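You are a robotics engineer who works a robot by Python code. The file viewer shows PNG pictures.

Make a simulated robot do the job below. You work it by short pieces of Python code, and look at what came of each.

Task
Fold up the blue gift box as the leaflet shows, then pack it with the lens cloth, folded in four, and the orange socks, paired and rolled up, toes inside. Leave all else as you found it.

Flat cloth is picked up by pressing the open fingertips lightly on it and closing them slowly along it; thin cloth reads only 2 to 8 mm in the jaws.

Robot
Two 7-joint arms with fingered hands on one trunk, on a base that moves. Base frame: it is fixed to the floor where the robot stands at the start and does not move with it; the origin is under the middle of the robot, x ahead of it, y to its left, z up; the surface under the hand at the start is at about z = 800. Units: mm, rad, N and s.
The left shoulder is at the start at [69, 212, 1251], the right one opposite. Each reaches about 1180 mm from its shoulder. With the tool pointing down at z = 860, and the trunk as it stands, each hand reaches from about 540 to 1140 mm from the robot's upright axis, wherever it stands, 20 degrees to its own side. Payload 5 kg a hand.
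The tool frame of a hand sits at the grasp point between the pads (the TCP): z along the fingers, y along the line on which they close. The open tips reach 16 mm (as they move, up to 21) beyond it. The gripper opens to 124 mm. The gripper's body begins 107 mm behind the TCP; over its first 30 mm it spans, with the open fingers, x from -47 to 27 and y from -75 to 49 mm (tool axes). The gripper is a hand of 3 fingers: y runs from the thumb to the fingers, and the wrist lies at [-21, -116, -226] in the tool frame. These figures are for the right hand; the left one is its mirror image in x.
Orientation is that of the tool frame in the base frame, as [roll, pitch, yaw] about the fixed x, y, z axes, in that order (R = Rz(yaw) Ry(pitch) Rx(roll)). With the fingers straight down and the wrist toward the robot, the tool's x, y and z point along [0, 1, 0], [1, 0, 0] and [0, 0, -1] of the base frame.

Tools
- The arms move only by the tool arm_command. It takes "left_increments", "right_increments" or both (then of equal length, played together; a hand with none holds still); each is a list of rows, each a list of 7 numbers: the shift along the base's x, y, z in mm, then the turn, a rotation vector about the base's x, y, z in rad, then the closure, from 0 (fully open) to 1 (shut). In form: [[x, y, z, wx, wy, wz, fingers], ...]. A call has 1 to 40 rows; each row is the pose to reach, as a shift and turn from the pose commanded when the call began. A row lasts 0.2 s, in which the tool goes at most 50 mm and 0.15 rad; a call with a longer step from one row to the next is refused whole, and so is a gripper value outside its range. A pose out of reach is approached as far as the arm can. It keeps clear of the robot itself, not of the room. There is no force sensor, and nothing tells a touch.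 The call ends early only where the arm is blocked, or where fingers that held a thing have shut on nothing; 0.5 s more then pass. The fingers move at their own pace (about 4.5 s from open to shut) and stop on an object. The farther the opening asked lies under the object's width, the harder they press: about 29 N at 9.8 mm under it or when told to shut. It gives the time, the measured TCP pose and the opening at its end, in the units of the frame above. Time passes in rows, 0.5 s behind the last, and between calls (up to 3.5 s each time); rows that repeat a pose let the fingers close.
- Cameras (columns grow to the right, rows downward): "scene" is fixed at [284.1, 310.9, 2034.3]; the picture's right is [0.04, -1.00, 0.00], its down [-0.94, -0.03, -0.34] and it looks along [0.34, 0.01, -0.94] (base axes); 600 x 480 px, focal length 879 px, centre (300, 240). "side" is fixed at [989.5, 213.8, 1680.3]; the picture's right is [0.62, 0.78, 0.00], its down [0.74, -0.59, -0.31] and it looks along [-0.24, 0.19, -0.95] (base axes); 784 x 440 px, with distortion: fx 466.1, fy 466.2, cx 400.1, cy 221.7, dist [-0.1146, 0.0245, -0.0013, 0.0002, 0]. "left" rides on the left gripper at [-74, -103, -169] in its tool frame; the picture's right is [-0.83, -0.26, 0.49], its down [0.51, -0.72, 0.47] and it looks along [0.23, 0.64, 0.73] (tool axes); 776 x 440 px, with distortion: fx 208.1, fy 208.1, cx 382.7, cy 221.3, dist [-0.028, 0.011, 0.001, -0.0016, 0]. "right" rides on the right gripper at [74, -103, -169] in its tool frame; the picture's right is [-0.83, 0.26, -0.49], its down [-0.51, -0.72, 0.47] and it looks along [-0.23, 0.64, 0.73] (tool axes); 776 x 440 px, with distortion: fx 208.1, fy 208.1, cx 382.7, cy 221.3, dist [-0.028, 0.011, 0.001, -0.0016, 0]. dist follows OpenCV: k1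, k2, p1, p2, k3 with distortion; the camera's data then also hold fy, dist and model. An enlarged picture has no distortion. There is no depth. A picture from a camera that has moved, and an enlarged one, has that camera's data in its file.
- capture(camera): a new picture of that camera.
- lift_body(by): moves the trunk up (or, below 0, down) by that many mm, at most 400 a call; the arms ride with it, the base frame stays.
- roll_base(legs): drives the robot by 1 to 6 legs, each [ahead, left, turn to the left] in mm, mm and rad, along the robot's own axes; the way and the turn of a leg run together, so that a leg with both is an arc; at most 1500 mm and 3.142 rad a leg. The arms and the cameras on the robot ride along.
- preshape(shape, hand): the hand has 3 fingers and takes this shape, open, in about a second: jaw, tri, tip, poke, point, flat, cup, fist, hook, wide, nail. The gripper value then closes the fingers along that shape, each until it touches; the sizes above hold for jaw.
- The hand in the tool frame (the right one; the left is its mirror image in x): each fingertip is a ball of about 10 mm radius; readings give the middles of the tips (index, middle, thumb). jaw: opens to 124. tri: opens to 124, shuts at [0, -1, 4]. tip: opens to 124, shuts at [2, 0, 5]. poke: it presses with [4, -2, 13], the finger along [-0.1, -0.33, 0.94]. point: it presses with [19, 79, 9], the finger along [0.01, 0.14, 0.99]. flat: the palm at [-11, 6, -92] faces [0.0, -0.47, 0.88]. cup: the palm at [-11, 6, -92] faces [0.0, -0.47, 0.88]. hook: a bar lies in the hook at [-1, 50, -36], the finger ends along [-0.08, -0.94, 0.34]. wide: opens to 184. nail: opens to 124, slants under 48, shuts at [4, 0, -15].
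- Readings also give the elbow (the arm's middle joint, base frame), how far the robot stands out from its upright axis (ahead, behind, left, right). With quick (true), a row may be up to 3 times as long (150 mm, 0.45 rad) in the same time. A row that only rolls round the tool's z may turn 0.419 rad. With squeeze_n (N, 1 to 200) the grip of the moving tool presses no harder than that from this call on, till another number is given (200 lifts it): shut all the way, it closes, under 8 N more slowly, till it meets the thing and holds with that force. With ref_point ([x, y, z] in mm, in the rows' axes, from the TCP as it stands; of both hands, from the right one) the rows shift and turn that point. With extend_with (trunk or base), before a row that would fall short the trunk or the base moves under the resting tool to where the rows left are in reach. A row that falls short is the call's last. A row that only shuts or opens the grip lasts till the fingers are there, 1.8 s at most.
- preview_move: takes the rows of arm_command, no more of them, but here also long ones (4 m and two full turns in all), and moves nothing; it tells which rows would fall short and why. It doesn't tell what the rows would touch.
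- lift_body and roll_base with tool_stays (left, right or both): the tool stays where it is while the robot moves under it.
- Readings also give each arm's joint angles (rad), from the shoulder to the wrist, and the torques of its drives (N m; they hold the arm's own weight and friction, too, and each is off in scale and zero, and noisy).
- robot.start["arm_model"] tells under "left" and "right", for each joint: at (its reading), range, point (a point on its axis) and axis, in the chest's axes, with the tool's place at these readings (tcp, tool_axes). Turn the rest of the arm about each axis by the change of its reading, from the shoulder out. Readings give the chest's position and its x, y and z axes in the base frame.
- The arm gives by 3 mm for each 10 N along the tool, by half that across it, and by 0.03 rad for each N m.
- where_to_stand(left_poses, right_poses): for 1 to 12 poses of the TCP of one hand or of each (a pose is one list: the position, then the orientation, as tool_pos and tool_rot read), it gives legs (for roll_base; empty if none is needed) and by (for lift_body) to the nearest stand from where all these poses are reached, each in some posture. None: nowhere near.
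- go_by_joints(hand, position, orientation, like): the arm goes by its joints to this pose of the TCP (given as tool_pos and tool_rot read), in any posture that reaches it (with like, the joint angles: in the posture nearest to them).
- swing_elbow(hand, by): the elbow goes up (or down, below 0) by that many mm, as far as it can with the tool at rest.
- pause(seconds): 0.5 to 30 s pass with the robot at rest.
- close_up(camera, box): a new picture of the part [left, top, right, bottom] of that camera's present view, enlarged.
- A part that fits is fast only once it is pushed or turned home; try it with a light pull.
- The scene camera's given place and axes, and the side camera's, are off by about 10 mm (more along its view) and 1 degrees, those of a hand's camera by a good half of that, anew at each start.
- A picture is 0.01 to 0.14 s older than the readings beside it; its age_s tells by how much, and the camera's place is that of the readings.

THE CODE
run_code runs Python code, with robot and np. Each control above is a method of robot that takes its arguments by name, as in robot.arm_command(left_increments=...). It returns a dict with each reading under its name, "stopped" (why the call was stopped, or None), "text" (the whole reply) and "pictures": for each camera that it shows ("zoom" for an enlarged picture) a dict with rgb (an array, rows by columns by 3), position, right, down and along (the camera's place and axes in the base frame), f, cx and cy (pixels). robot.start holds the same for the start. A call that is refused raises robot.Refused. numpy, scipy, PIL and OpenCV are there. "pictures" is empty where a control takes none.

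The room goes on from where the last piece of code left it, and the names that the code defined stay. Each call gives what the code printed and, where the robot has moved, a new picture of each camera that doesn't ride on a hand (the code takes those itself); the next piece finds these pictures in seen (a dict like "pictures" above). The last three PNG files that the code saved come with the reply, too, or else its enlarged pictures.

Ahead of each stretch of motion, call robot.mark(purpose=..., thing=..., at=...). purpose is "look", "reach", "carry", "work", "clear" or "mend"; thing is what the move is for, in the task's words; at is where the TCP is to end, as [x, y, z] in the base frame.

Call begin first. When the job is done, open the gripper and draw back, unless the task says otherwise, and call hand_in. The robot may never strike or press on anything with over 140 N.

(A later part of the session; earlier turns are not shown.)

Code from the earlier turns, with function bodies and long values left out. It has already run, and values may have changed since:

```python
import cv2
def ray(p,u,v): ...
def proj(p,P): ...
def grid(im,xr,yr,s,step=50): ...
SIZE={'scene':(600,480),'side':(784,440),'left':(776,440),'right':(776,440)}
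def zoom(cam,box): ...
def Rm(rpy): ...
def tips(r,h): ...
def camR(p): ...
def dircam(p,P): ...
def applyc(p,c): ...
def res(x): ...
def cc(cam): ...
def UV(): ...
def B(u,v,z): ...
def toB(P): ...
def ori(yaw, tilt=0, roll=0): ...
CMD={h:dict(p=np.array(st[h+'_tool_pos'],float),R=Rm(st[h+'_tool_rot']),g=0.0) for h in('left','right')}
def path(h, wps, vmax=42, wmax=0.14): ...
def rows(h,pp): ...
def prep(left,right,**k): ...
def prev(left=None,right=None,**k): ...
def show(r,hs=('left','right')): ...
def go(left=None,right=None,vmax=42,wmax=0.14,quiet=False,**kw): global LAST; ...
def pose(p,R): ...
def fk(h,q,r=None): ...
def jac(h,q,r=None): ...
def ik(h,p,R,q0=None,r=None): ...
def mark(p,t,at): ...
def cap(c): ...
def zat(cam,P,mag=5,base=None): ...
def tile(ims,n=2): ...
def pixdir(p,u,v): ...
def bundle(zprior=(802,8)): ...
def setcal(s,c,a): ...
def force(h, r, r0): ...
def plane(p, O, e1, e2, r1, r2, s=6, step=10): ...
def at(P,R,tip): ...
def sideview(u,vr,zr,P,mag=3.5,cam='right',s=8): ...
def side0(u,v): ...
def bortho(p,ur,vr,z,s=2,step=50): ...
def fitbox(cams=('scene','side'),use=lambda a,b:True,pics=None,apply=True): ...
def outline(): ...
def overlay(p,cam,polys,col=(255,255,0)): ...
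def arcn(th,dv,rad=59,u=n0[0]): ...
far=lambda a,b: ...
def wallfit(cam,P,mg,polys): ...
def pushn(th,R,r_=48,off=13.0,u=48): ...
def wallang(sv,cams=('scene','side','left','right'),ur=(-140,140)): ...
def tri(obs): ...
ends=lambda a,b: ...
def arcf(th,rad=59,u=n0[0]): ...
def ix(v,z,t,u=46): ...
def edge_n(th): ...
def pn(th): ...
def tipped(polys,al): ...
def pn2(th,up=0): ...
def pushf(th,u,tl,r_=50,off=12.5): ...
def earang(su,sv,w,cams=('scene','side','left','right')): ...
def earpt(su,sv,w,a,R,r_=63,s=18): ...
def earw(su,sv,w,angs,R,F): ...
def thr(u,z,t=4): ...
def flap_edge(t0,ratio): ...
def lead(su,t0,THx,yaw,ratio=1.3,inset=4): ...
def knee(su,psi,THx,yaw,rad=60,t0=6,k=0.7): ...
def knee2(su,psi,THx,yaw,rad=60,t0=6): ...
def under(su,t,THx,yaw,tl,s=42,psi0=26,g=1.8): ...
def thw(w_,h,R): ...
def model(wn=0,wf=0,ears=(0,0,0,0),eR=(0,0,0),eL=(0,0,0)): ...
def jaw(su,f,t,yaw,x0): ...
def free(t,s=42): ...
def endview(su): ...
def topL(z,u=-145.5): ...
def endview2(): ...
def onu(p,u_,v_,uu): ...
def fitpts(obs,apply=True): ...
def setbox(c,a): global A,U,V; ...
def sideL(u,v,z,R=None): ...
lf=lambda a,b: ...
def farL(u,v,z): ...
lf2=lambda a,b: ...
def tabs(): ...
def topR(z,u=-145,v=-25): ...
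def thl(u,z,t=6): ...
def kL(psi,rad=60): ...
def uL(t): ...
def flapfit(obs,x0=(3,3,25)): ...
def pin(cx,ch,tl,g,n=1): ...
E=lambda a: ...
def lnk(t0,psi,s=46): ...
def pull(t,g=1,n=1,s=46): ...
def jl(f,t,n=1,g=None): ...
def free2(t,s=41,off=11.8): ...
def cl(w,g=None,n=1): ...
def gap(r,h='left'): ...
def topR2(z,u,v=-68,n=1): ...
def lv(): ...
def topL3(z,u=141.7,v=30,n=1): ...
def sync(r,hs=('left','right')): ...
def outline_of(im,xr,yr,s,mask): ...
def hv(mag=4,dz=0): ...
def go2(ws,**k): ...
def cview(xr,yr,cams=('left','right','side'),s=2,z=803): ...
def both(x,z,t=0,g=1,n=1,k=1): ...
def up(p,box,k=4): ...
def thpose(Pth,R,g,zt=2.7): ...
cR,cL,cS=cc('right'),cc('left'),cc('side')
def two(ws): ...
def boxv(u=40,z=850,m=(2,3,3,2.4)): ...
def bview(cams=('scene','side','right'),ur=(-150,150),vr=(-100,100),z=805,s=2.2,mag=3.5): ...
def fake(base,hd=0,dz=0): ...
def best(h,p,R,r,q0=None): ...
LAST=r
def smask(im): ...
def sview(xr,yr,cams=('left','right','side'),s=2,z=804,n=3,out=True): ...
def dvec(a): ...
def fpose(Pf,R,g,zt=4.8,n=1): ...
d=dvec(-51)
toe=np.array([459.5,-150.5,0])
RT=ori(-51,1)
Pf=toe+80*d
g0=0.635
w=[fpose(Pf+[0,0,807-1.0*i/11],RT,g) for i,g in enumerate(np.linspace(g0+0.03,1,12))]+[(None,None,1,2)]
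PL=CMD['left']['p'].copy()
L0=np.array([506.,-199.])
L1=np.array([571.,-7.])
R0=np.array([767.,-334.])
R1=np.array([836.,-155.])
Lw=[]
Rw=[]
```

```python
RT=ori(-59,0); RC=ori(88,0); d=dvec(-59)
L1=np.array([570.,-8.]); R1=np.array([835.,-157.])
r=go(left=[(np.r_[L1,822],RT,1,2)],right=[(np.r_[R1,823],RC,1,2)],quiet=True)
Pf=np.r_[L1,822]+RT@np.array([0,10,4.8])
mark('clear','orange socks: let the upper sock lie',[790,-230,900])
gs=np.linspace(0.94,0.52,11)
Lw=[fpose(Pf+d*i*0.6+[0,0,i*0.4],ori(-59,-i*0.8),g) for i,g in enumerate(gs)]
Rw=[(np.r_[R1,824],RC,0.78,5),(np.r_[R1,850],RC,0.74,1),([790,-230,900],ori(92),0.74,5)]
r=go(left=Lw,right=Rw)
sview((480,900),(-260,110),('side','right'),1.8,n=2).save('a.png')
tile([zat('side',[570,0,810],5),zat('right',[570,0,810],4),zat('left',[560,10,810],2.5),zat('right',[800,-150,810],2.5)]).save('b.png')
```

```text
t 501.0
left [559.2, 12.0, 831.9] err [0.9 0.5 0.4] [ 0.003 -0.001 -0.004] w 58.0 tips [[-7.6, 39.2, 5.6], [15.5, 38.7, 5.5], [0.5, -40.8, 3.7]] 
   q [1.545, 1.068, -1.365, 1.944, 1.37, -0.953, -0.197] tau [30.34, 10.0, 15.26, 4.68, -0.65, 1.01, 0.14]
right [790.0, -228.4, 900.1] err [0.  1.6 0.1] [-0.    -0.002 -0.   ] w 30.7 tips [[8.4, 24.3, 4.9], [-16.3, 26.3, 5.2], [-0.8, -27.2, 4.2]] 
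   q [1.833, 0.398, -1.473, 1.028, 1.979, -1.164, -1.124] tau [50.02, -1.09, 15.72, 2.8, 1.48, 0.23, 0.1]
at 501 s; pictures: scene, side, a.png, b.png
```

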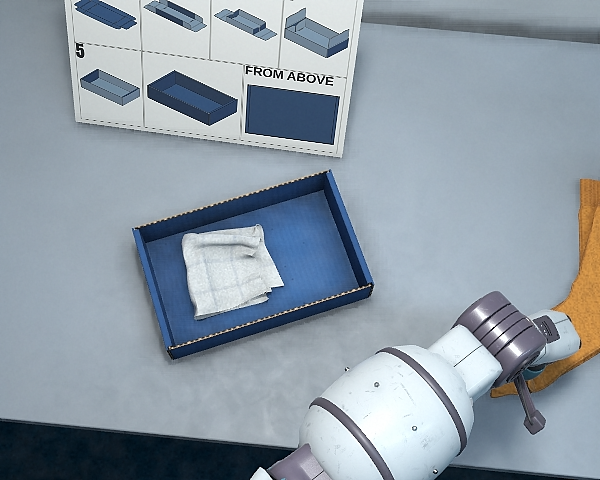

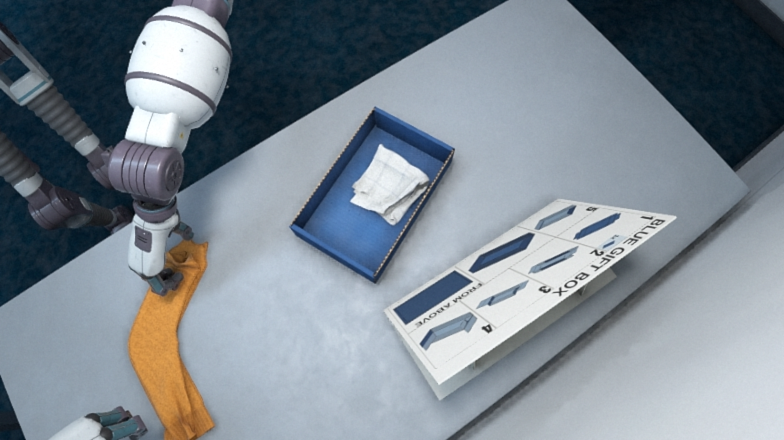

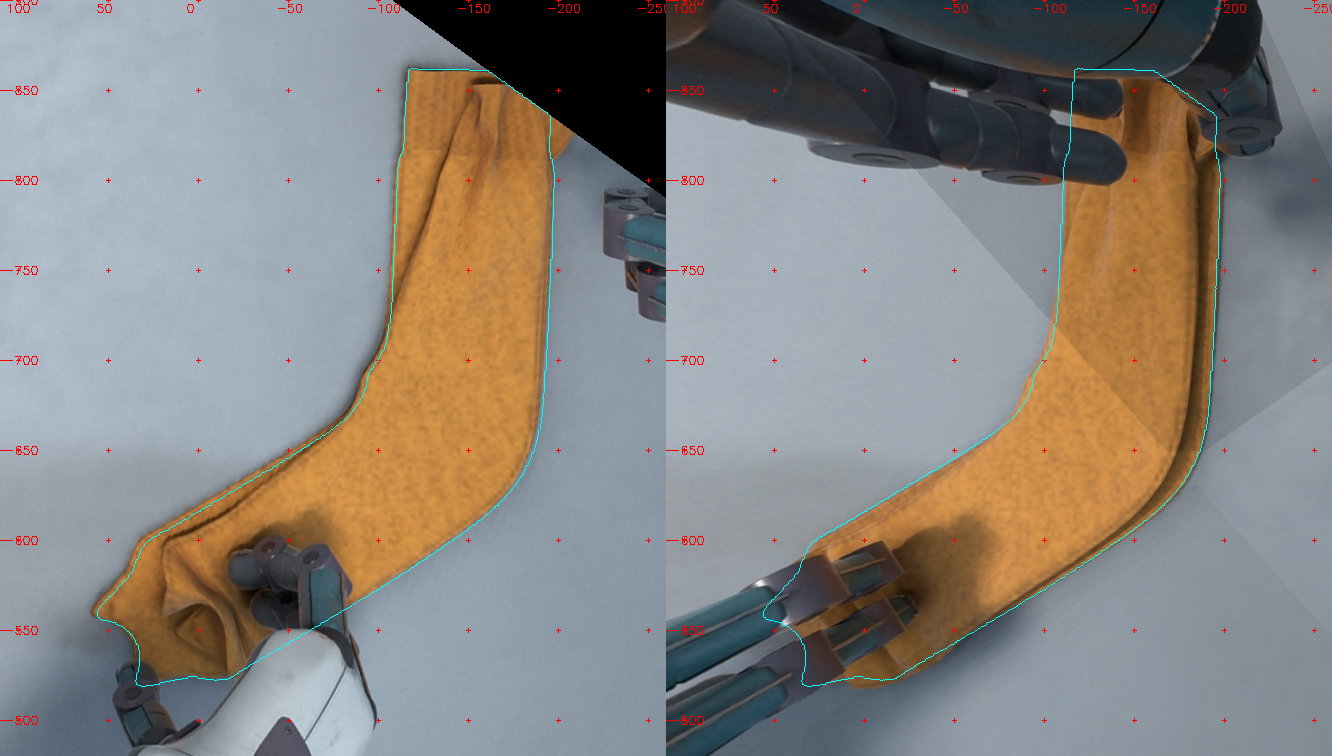

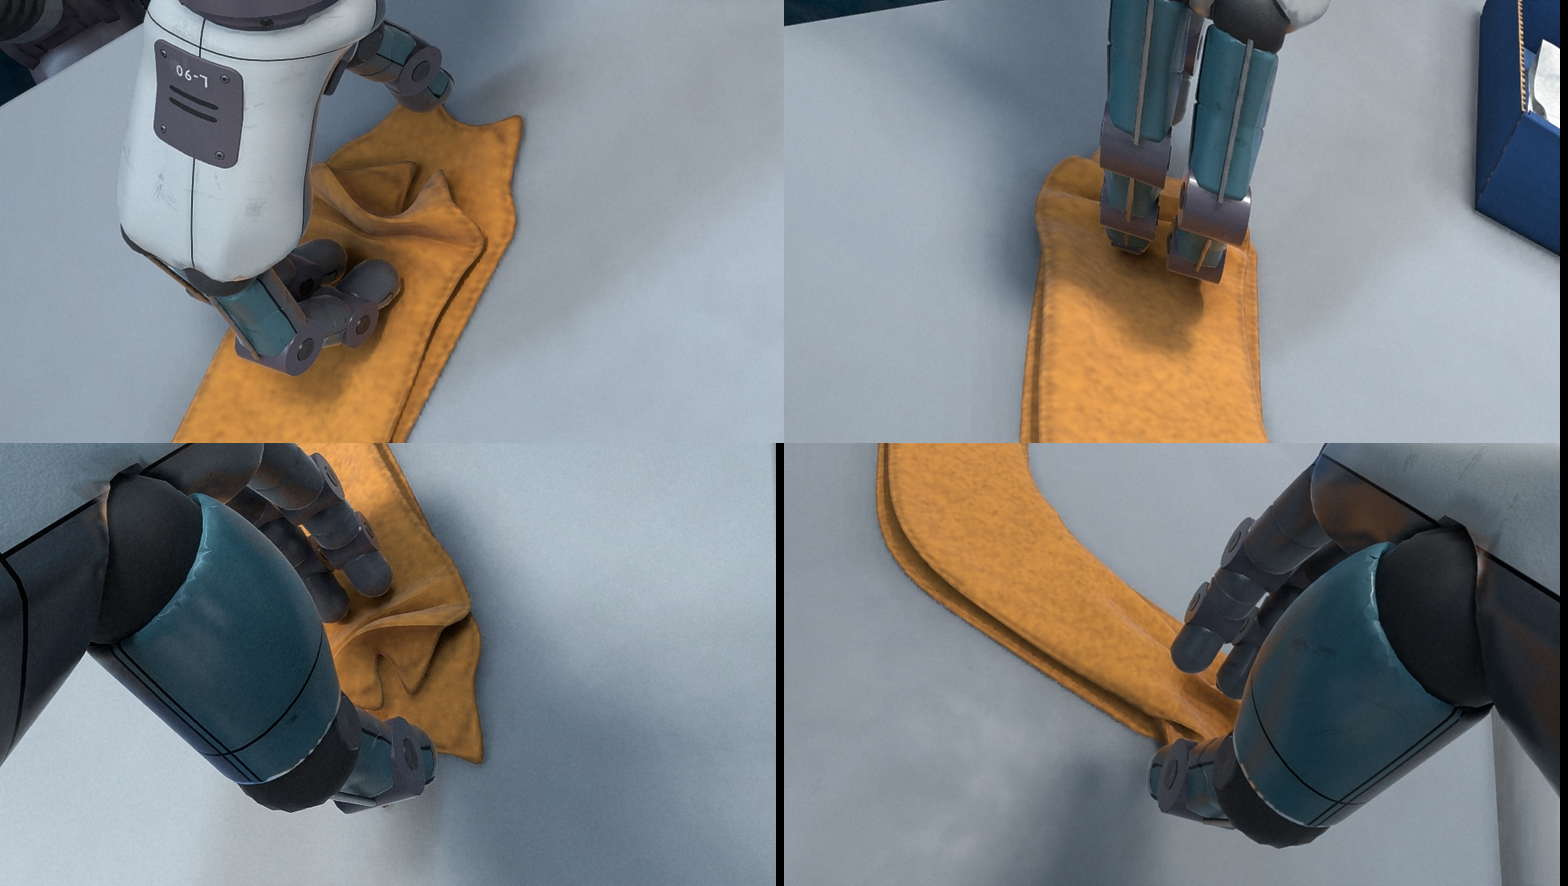

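```python
toe=np.array([537,52,0.]); Pf=toe+90*d
mark('work','orange socks: gather both toes to start the roll',Pf+[0,0,815])
g0=0.575; RT=ori(-59,2.5)
r=go(left=[fpose(Pf+[0,0,823],ori(-59,-2),g0,n=2),fpose(Pf+[0,0,810.5],RT,g0,n=2)])
print(tips(r,'left'))
w=[fpose(Pf+[0,0,810.5-0.5*i/12],ori(-59,2.5+4*i/12),g) for i,g in enumerate(np.linspace(g0+0.03,0.93,13))]+[(None,None,1,2)]
r=go(left=w,squeeze_n=12); print(tips(r,'left'))
def rv(P,m=(5,4,2.5,4)): return tile([zat('side',P,m[0]),zat('right',P,m[1]),zat('left',P,m[2]),zat('scene',P,m[3])])
rv(Pf+[0,0,815]-10*d).save('b.png')
```

```text
t 502.3
left [565.8, 6.5, 818.1] err [1.3 0.3 4.4] [ 0.003 -0.004 -0.007] w 52.2 tips [[-7.9, 35.5, 5.4], [16.3, 35.7, 5.1], [0.0, -36.2, 4.5]] 
   q [1.464, 1.115, -1.349, 1.932, 1.443, -0.721, -0.323] tau [24.78, 11.96, 10.92, 3.58, -0.91, 0.45, -0.04]
[[577.188 -28.242 814.213]
 [598.112 -16.087 814.642]
 [547.518  37.477 812.027]]
t 505.8
left [579.3, -15.6, 816.0] err [1.3 0.6 2.4] [ 0.004  0.    -0.002] w 13.0 tips [[-9.8, 12.5, 4.3], [15.1, 12.6, 2.3], [-2.1, -9.4, 1.2]] 
   q [1.44, 1.086, -1.333, 1.913, 1.445, -0.658, -0.328] tau [25.81, 11.23, 12.94, 3.55, -0.75, 0.85, -0.05]
[[577.513 -31.694 813.073]
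 [598.818 -18.813 815.122]
 [572.773  -8.769 813.775]]
at 506 s; pictures: scene, side, b.png
```

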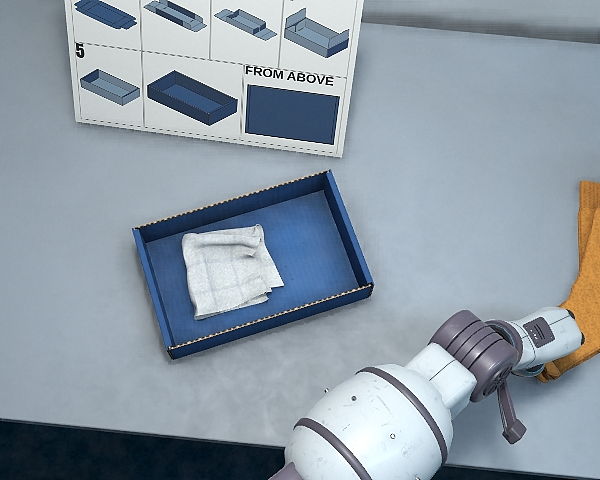

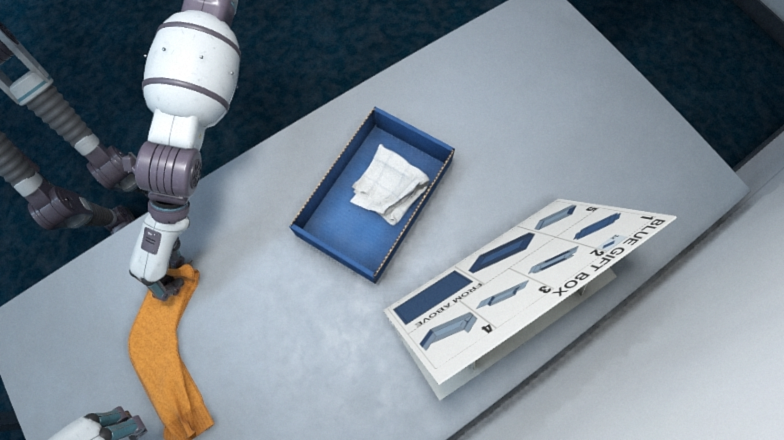

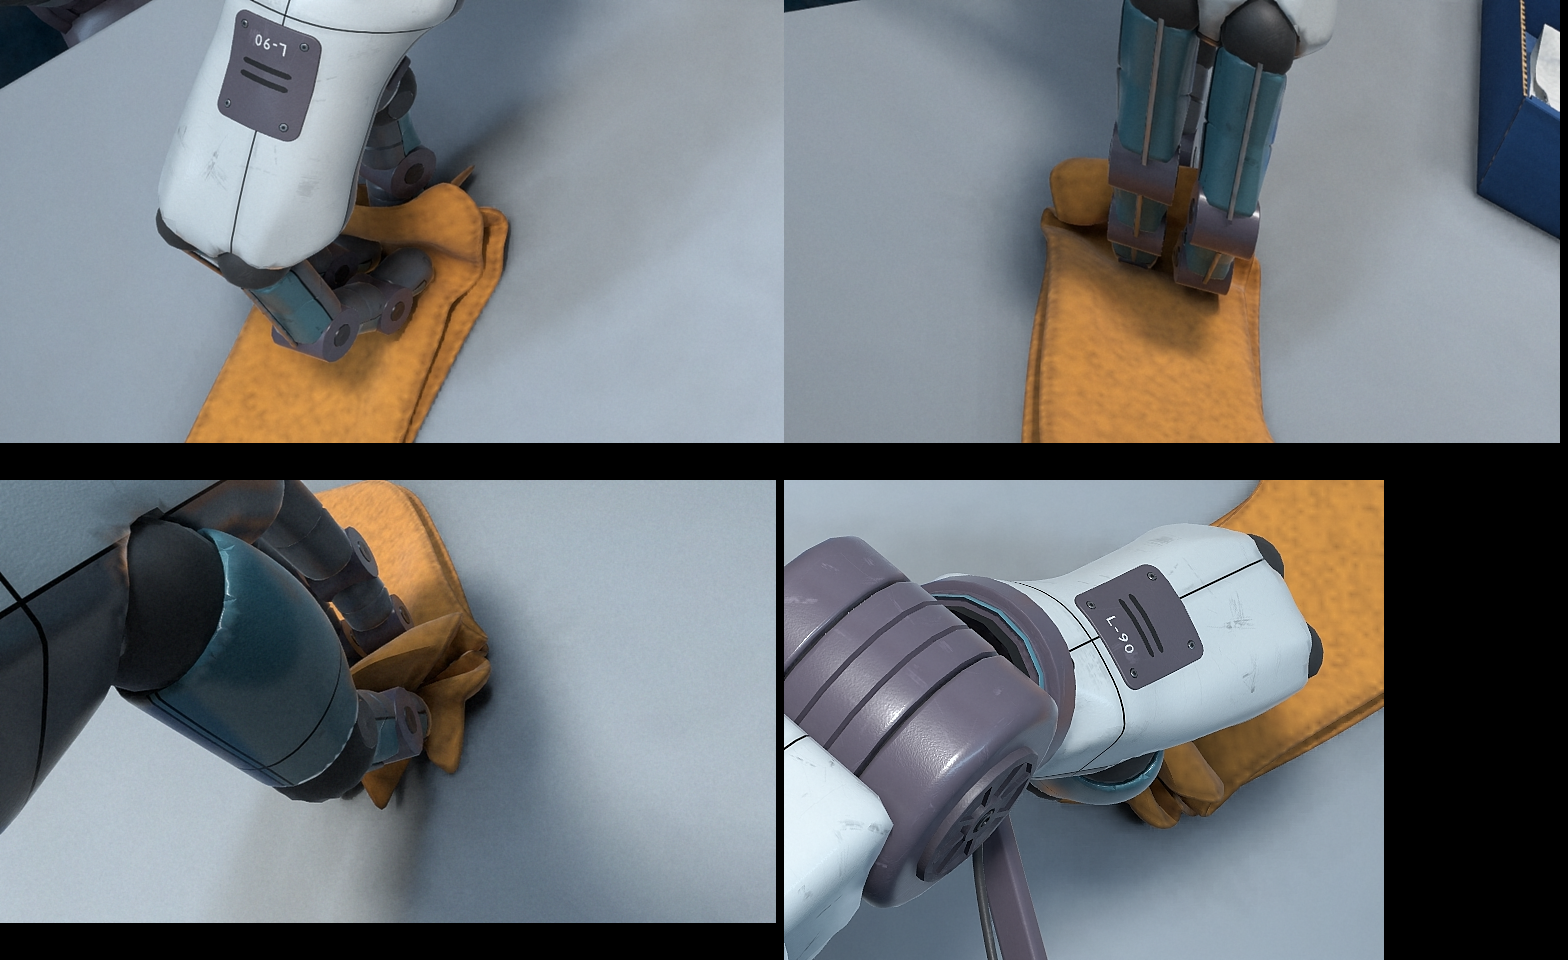

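```python
Pc=Pf+[0,0,815]-10*d; ps=cS(zat('side',Pc,5)); Rl=Rm(LAST['left_tool_rot']); pl0=np.array(LAST['left_tool_pos'])
def ontool(p,u,v,x):
    o,dd=ray(p,u,v); o=Rl.T@(o-pl0); dd=Rl.T@dd; return (o+dd*(x-o[0])/dd[0]).round(1)
for nm,u,v,x in (('tip',410,270,15),('DIP',397,312,27),('PIP',343,335,28),('MCP',250,270,18),('thumbIP',408,175,14)): print(nm,ontool(ps,u,v,x))
tile([up(zat('side',Pc+[10,6,0],6),(300,100,600,350),3),up(zat('scene',Pc,6),(250,180,550,430),3),up(zat('left',Pc+[-25,-15,0],6),(0,0,776,440),1)]).save('a.png')
```

```text
tip [15.  20.1 -2.6]
DIP [ 27.   38.6 -16.9]
PIP [ 28.   56.3 -46. ]
MCP [  18.    51.7 -108.1]
thumbIP [ 14.   -9.6 -41.4]
at 506 s; pictures: a.png
```

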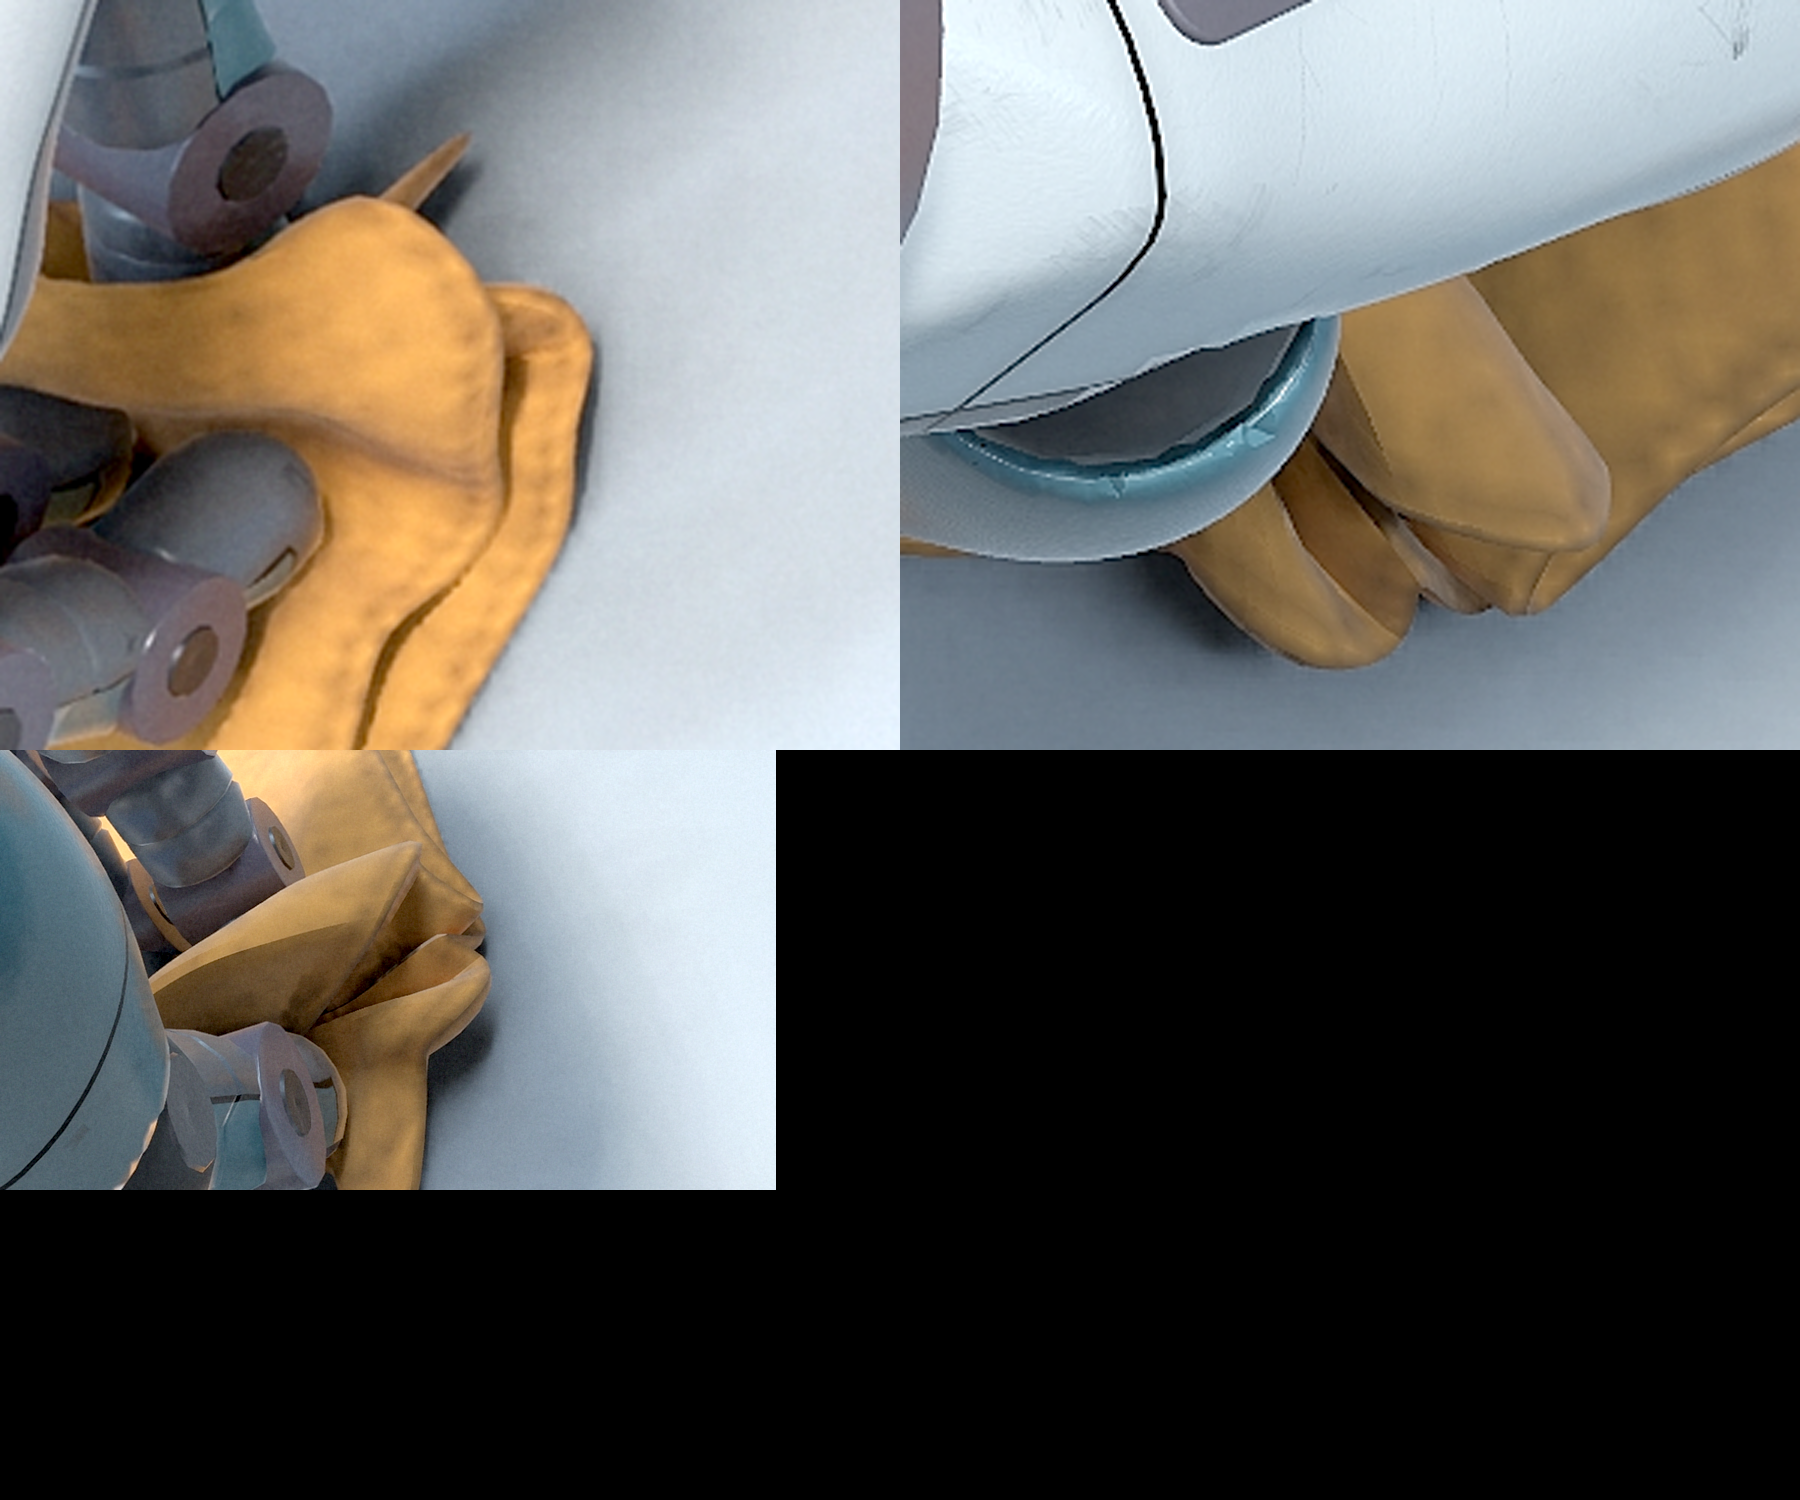

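```python
P0=CMD['left']['p']*[1,1,0]
mark('work','orange socks: roll, first half turn',P0+14*d+[0,0,834])
r=go(left=[(P0+1*d+[0,0,823],ori(-59,0),1,1),(P0+12*d+[0,0,835],ori(-59,-28),1,4)])
Pc=P0+[0,0,820]; rv(Pc,(6,4,3.5,5)).save('b.png')
```

```text
t 507.3
left [584.9, -26.7, 834.8] err [ 0.8 -0.3 -0.2] [-0.003  0.004 -0.008] w 7.0 tips [[-8.0, 12.1, 3.5], [15.7, 11.0, 4.2], [-2.0, -8.6, 2.0]] 
   q [1.695, 0.81, -1.468, 1.78, 1.332, -1.323, -0.066] tau [37.14, 3.73, 14.67, 3.2, -0.71, 0.42, 0.0]
at 508 s; pictures: scene, side, b.png
```

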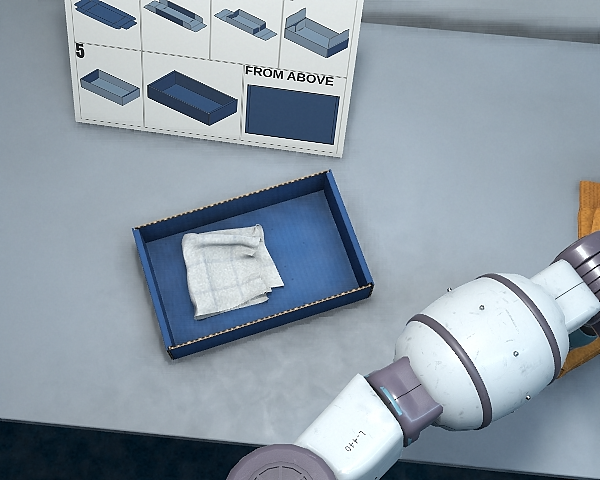

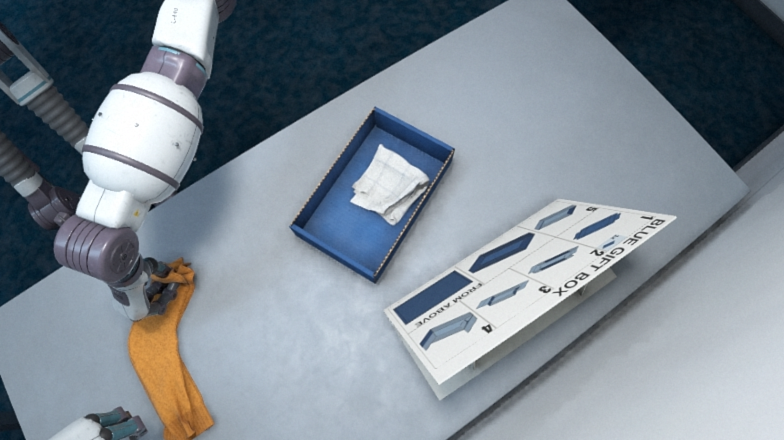

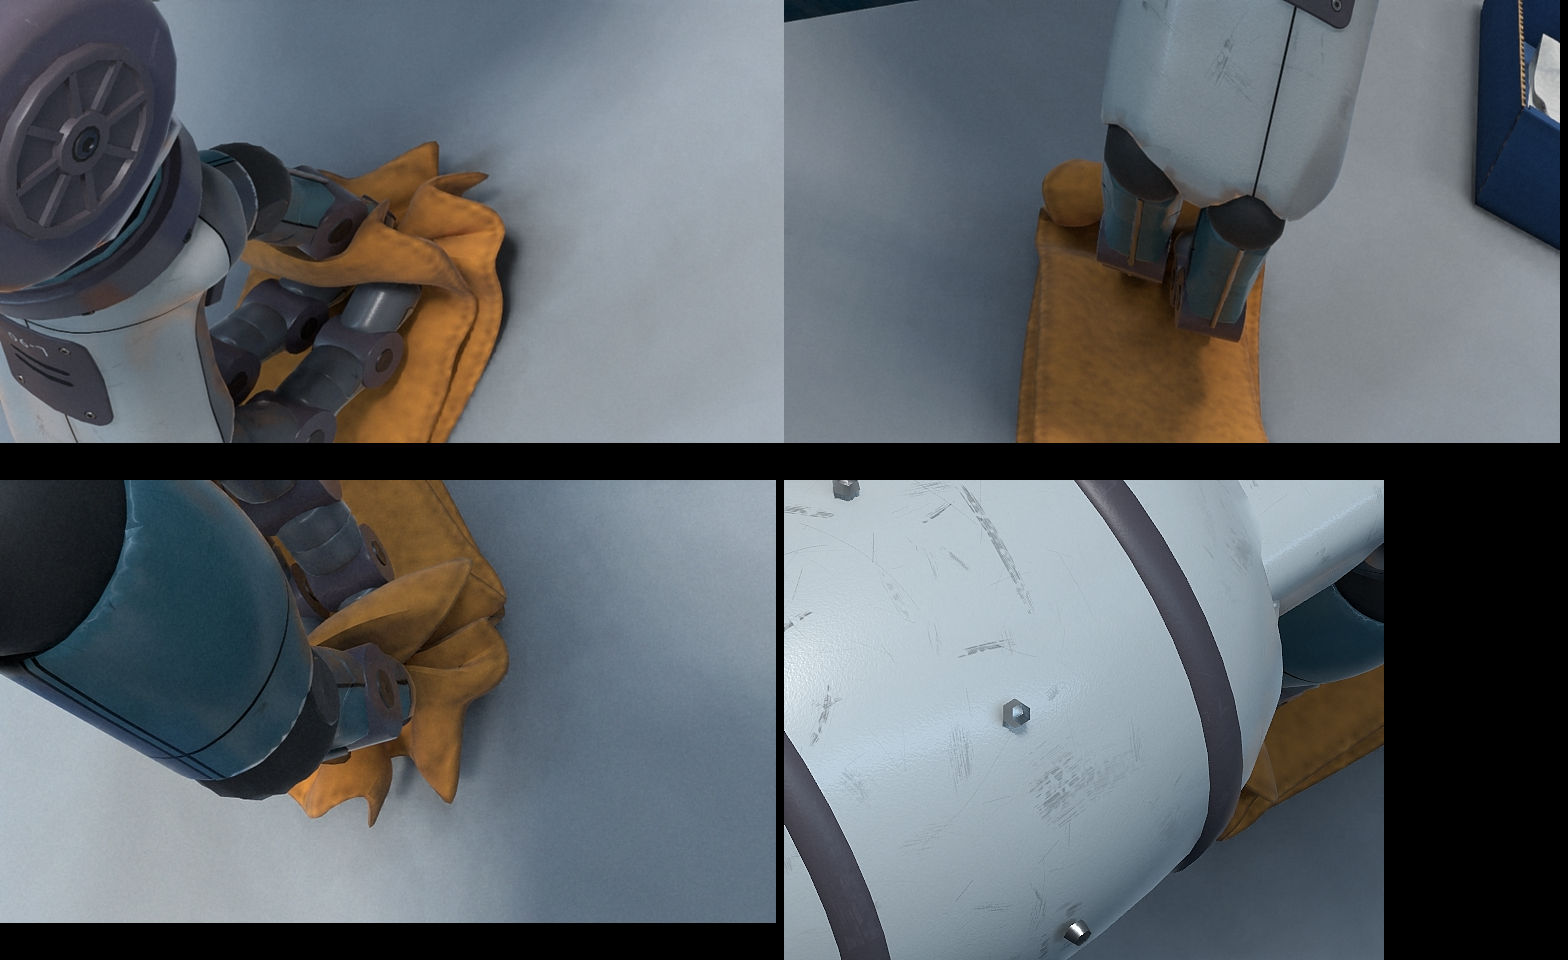

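```python
S=lambda s,z,w=0: toe+s*d+w*dvec(31)+np.array([0,0,z])
w=[(S(102,838),ori(-59,-40),1,2),(S(110,836),ori(-59,-50),1,2)]
r=go(left=w,quiet=True)
Pth=tips(r,'left')[2]; print(Pth)
w=[thpose(S(108+2*i,839-2.0*i),ori(-59,-50+7*(i+1)),g,3) for i,g in enumerate(np.linspace(0.9,0.68,6))]
for a in w: print((a[0]+a[1]@np.array([0,10+62*(1-a[2]),5]))[2].round(1),end=' ')
```

```text
[589.859 -37.587 841.52 ]
815.4 813.1 812.3 812.9 815.0 818.7
at 509 s; pictures: scene, side
```

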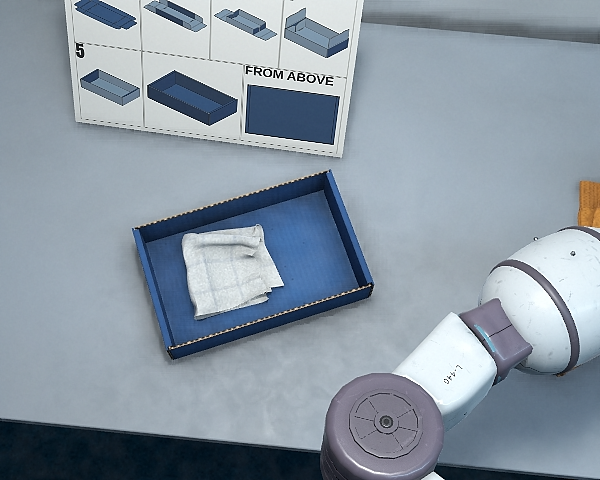

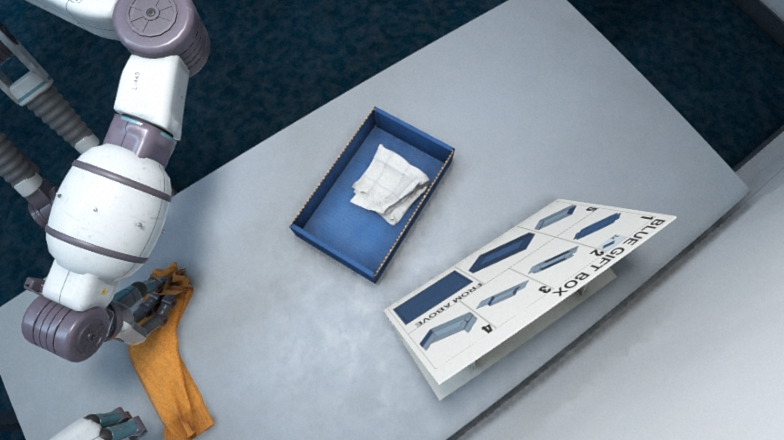

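```python
def tf(th,fi,yaw=-59,o=None,n=1,lat=0):
    # pose from the thumb's and the fingers' centres, given as (s,z) in the rolling plane
    o=toe if o is None else o; dd=dvec(yaw); th=np.array(th,float); fi=np.array(fi,float); v=fi-th; D=np.linalg.norm(v)
    t=np.degrees(np.arctan2(v[1],v[0])+1.8/D); R=ori(yaw,t); g=float(np.clip(1-(D/2-10)/62,0,1)); m=(th+fi)/2
    return (o*[1,1,0]+m[0]*dd+lat*dvec(yaw+90)+[0,0,m[1]]-R[:,2]*4,R,g,n)
w=[tf((107,841),(130,824)),tf((110,839),(143,824)),tf((113,835),(156,825)),tf((116,831),(168,828))]
r=go(left=w,quiet=True)
mark('reach','orange socks: lower toe',S(65,860))
r=go(left=[tf((112,856),(166,858)),tf((40,862),(92,862),n=2)])
def rview(s0,s1,cams=('side','right','left'),yaw=-59,o=None,z=808,sc=3.2,hw=65,mag=None):
    o=toe if o is None else o; dd=dvec(yaw); e=dvec(yaw+90); ss=np.arange(s0,s1,1/sc); ws=np.arange(hw,-hw,-1/sc); Wv,Sv=np.meshgrid(ws,ss,indexing='ij')
    P=o*[1,1,0]+[0,0,z]+Sv.reshape(-1,1)*dd+Wv.reshape(-1,1)*e; out=[]
    for c in cams:
        b=cap(c); q=proj(cc(c)(b),P[::97]); W,H=SIZE[c]; m=float(np.clip(0.92*min(W/np.ptp(q[:,0]),H/np.ptp(q[:,1])),1,6)); ctr=(q.max(0)+q.min(0))/2
        a=np.clip(ctr[0]-W/m/2,0,W-W/m); bb=np.clip(ctr[1]-H/m/2,0,H-H/m); p=cc(c)(zoom(c,[a,bb,a+W/m,bb+H/m])); q=proj(p,P).astype(np.float32)
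        im=cv2.remap(np.ascontiguousarray(p['rgb']),q[:,0].reshape(Sv.shape),q[:,1].reshape(Sv.shape),cv2.INTER_LINEAR)
        for s in range(int(np.ceil(s0/25)*25),int(s1),25):
            cv2.putText(im,str(s),(int((s-s0)*sc)-10,12),0,0.4,(255,0,0),1)
            for w_ in (-50,-25,0,25,50): cv2.drawMarker(im,(int((s-s0)*sc),int((hw-w_)*sc)),(0,0,255),cv2.MARKER_CROSS,6,1)
        out.append(im)
    return tile(out,len(out))
rview(0,190).save('a.png'); rv(S(95,815),(6,4,3,5)).save('b.png')
```

```text
t 512.6
left [572.0, -4.9, 866.3] err [ 1.1 -0.4  0.3] [ 0.005 -0.003 -0.001] w 31.9 tips [[-9.4, 24.9, 5.3], [15.8, 25.7, 4.9], [-0.1, -26.6, 4.0]] 
   q [1.504, 1.11, -1.292, 1.972, 1.442, -0.817, -0.257] tau [29.31, 10.0, 15.26, 3.73, -0.39, 1.31, 0.08]
at 513 s; pictures: scene, side, a.png, b.png
```

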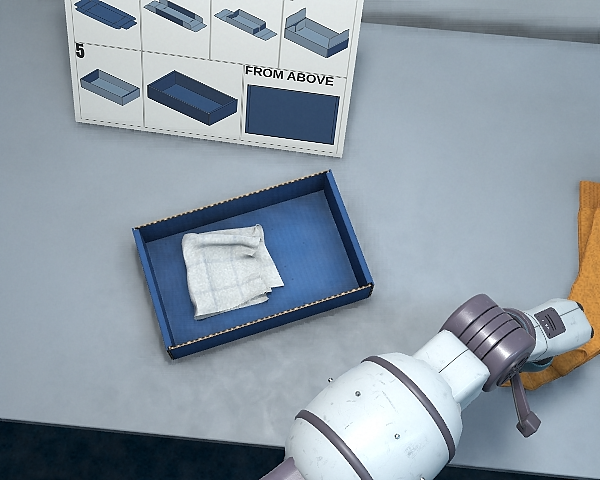

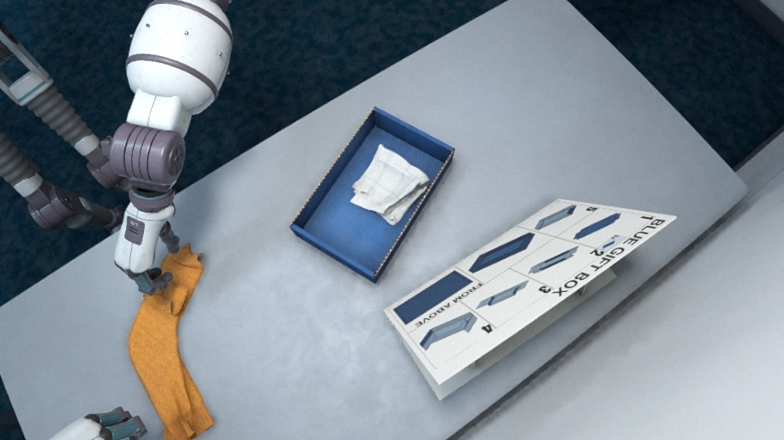

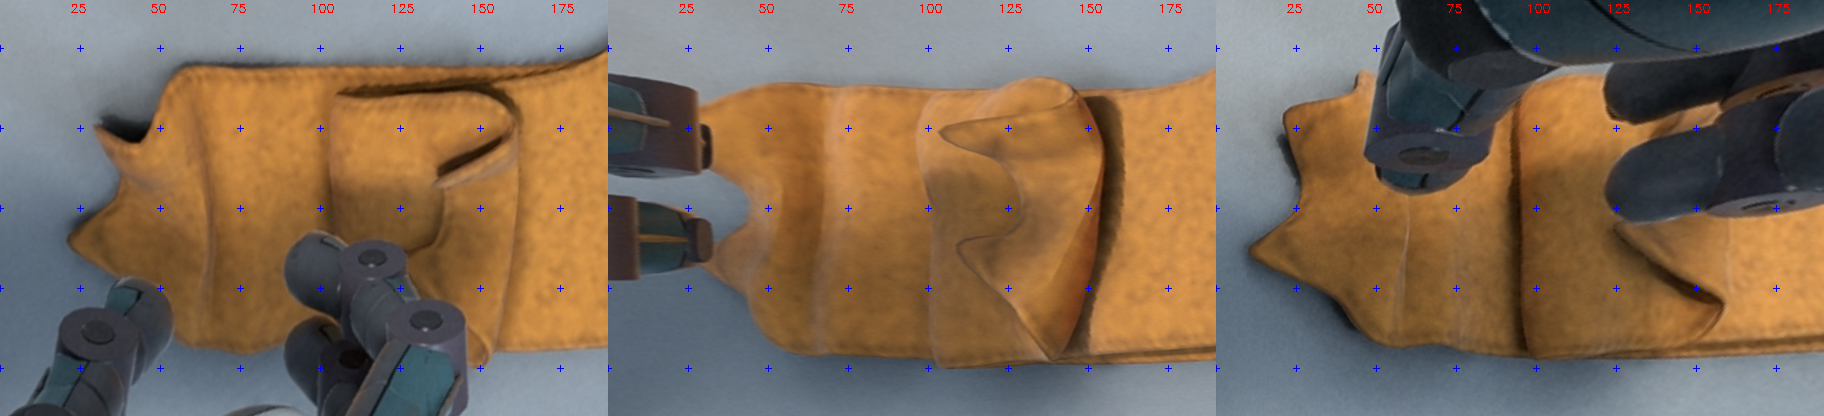

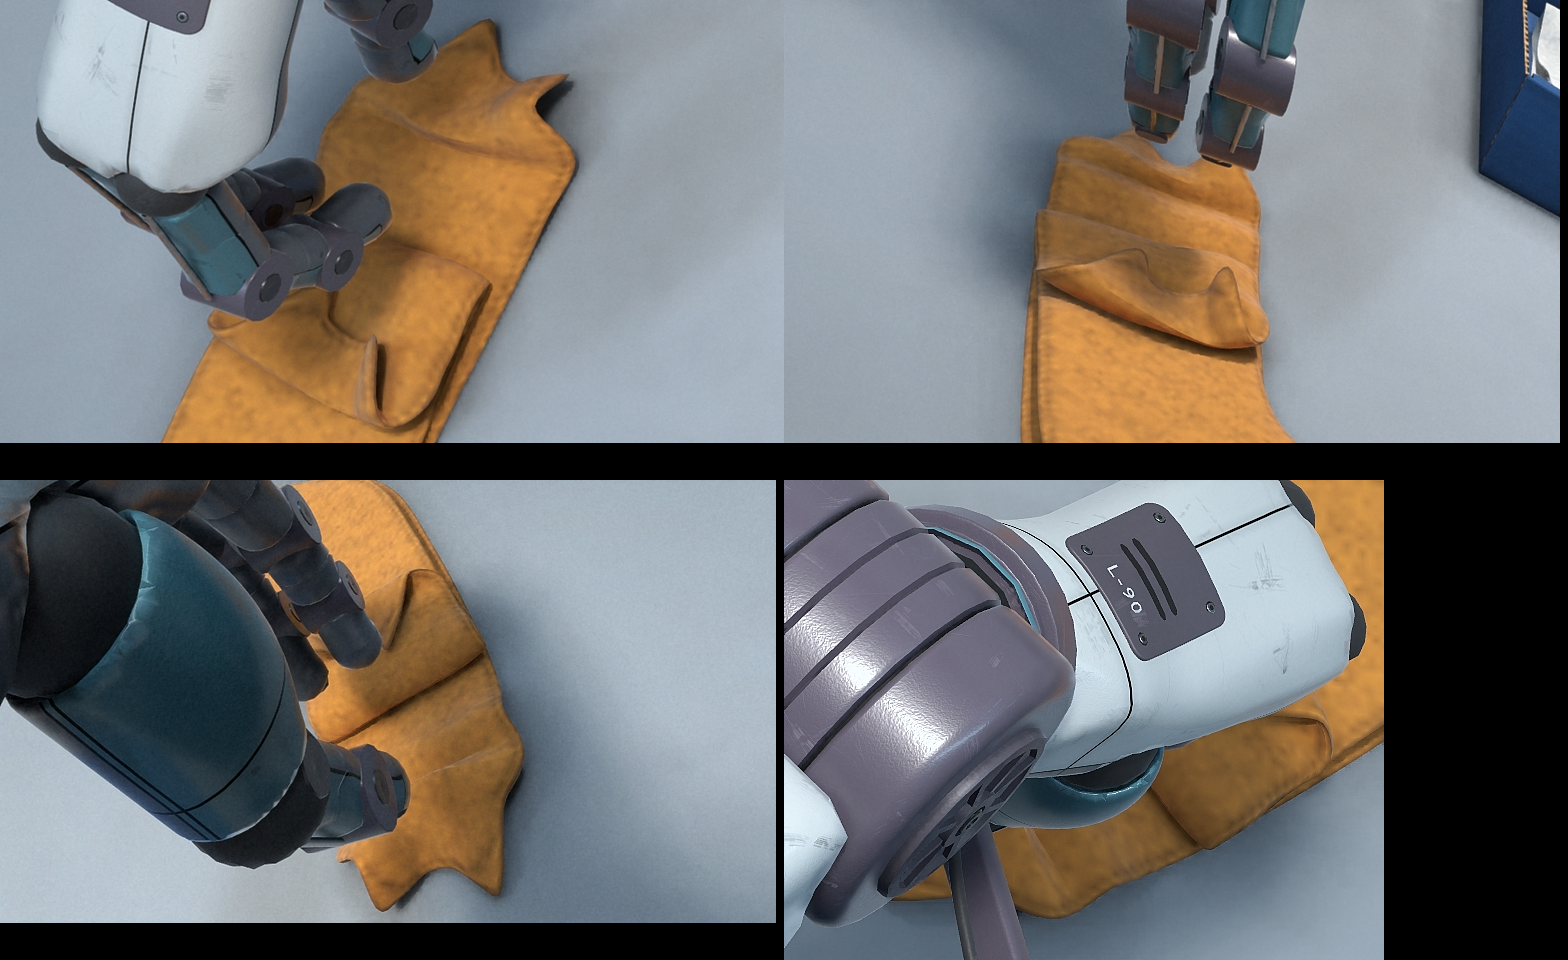

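```python
mark('work','orange socks: wrap the lower toe over the upper one',S(78,815))
r=go(left=[tf((29,826),(86,826),n=2),tf((28,807.5),(86,807.5),n=2)]); print(tips(r,'left'))
Pf=S(86,807); g0=CMD['left']['g']
w=[fpose(Pf-[0,0,i/12],ori(-59,1.5+i*0.2),g) for i,g in enumerate(np.linspace(g0+0.03,1,10))]+[(None,None,1,2)]
r=go(left=w,squeeze_n=20)
r=go(left=[(S(77,822),ori(-59,0),1,1),(S(82,842),ori(-59,-14),1,2)])
rv(S(95,820),(6,4,3,5)).save('b.png')
```

```text
t 513.8
left [566.6, 3.8, 817.6] err [0.3 0.6 6.1] [ 0.006 -0.005 -0.002] w 38.3 tips [[-8.4, 28.2, 4.9], [15.8, 27.9, 5.3], [-0.3, -29.7, 3.0]] 
   q [1.464, 1.105, -1.339, 1.934, 1.417, -0.747, -0.293] tau [22.85, 10.09, 10.14, 2.43, -0.99, 0.48, -0.08]
[[573.956 -24.809 813.45 ]
 [594.579 -12.139 813.211]
 [551.172  29.065 813.75 ]]
t 516.6
left [577.0, -12.8, 815.8] err [1.  0.1 5.3] [-0.003 -0.002 -0.003] w 6.4 tips [[-7.9, 11.8, 3.8], [14.8, 10.2, 3.8], [-1.4, -6.9, 0.6]] 
   q [1.452, 1.075, -1.328, 1.915, 1.421, -0.721, -0.297] tau [24.06, 11.33, 10.15, 2.75, -0.89, 0.21, -0.06]
t 517.7
left [579.8, -18.0, 842.2] err [0.6 0.3 0.2] [ 0.001  0.003 -0.005] w 4.1 tips [[-9.5, 12.0, 5.1], [15.2, 7.8, 4.2], [-0.3, -7.2, 1.6]] 
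   q [1.602, 0.948, -1.368, 1.885, 1.34, -1.108, -0.126] tau [32.74, 6.94, 15.38, 3.47, -0.73, 0.74, -0.05]
at 518 s; pictures: scene, side, b.png
```

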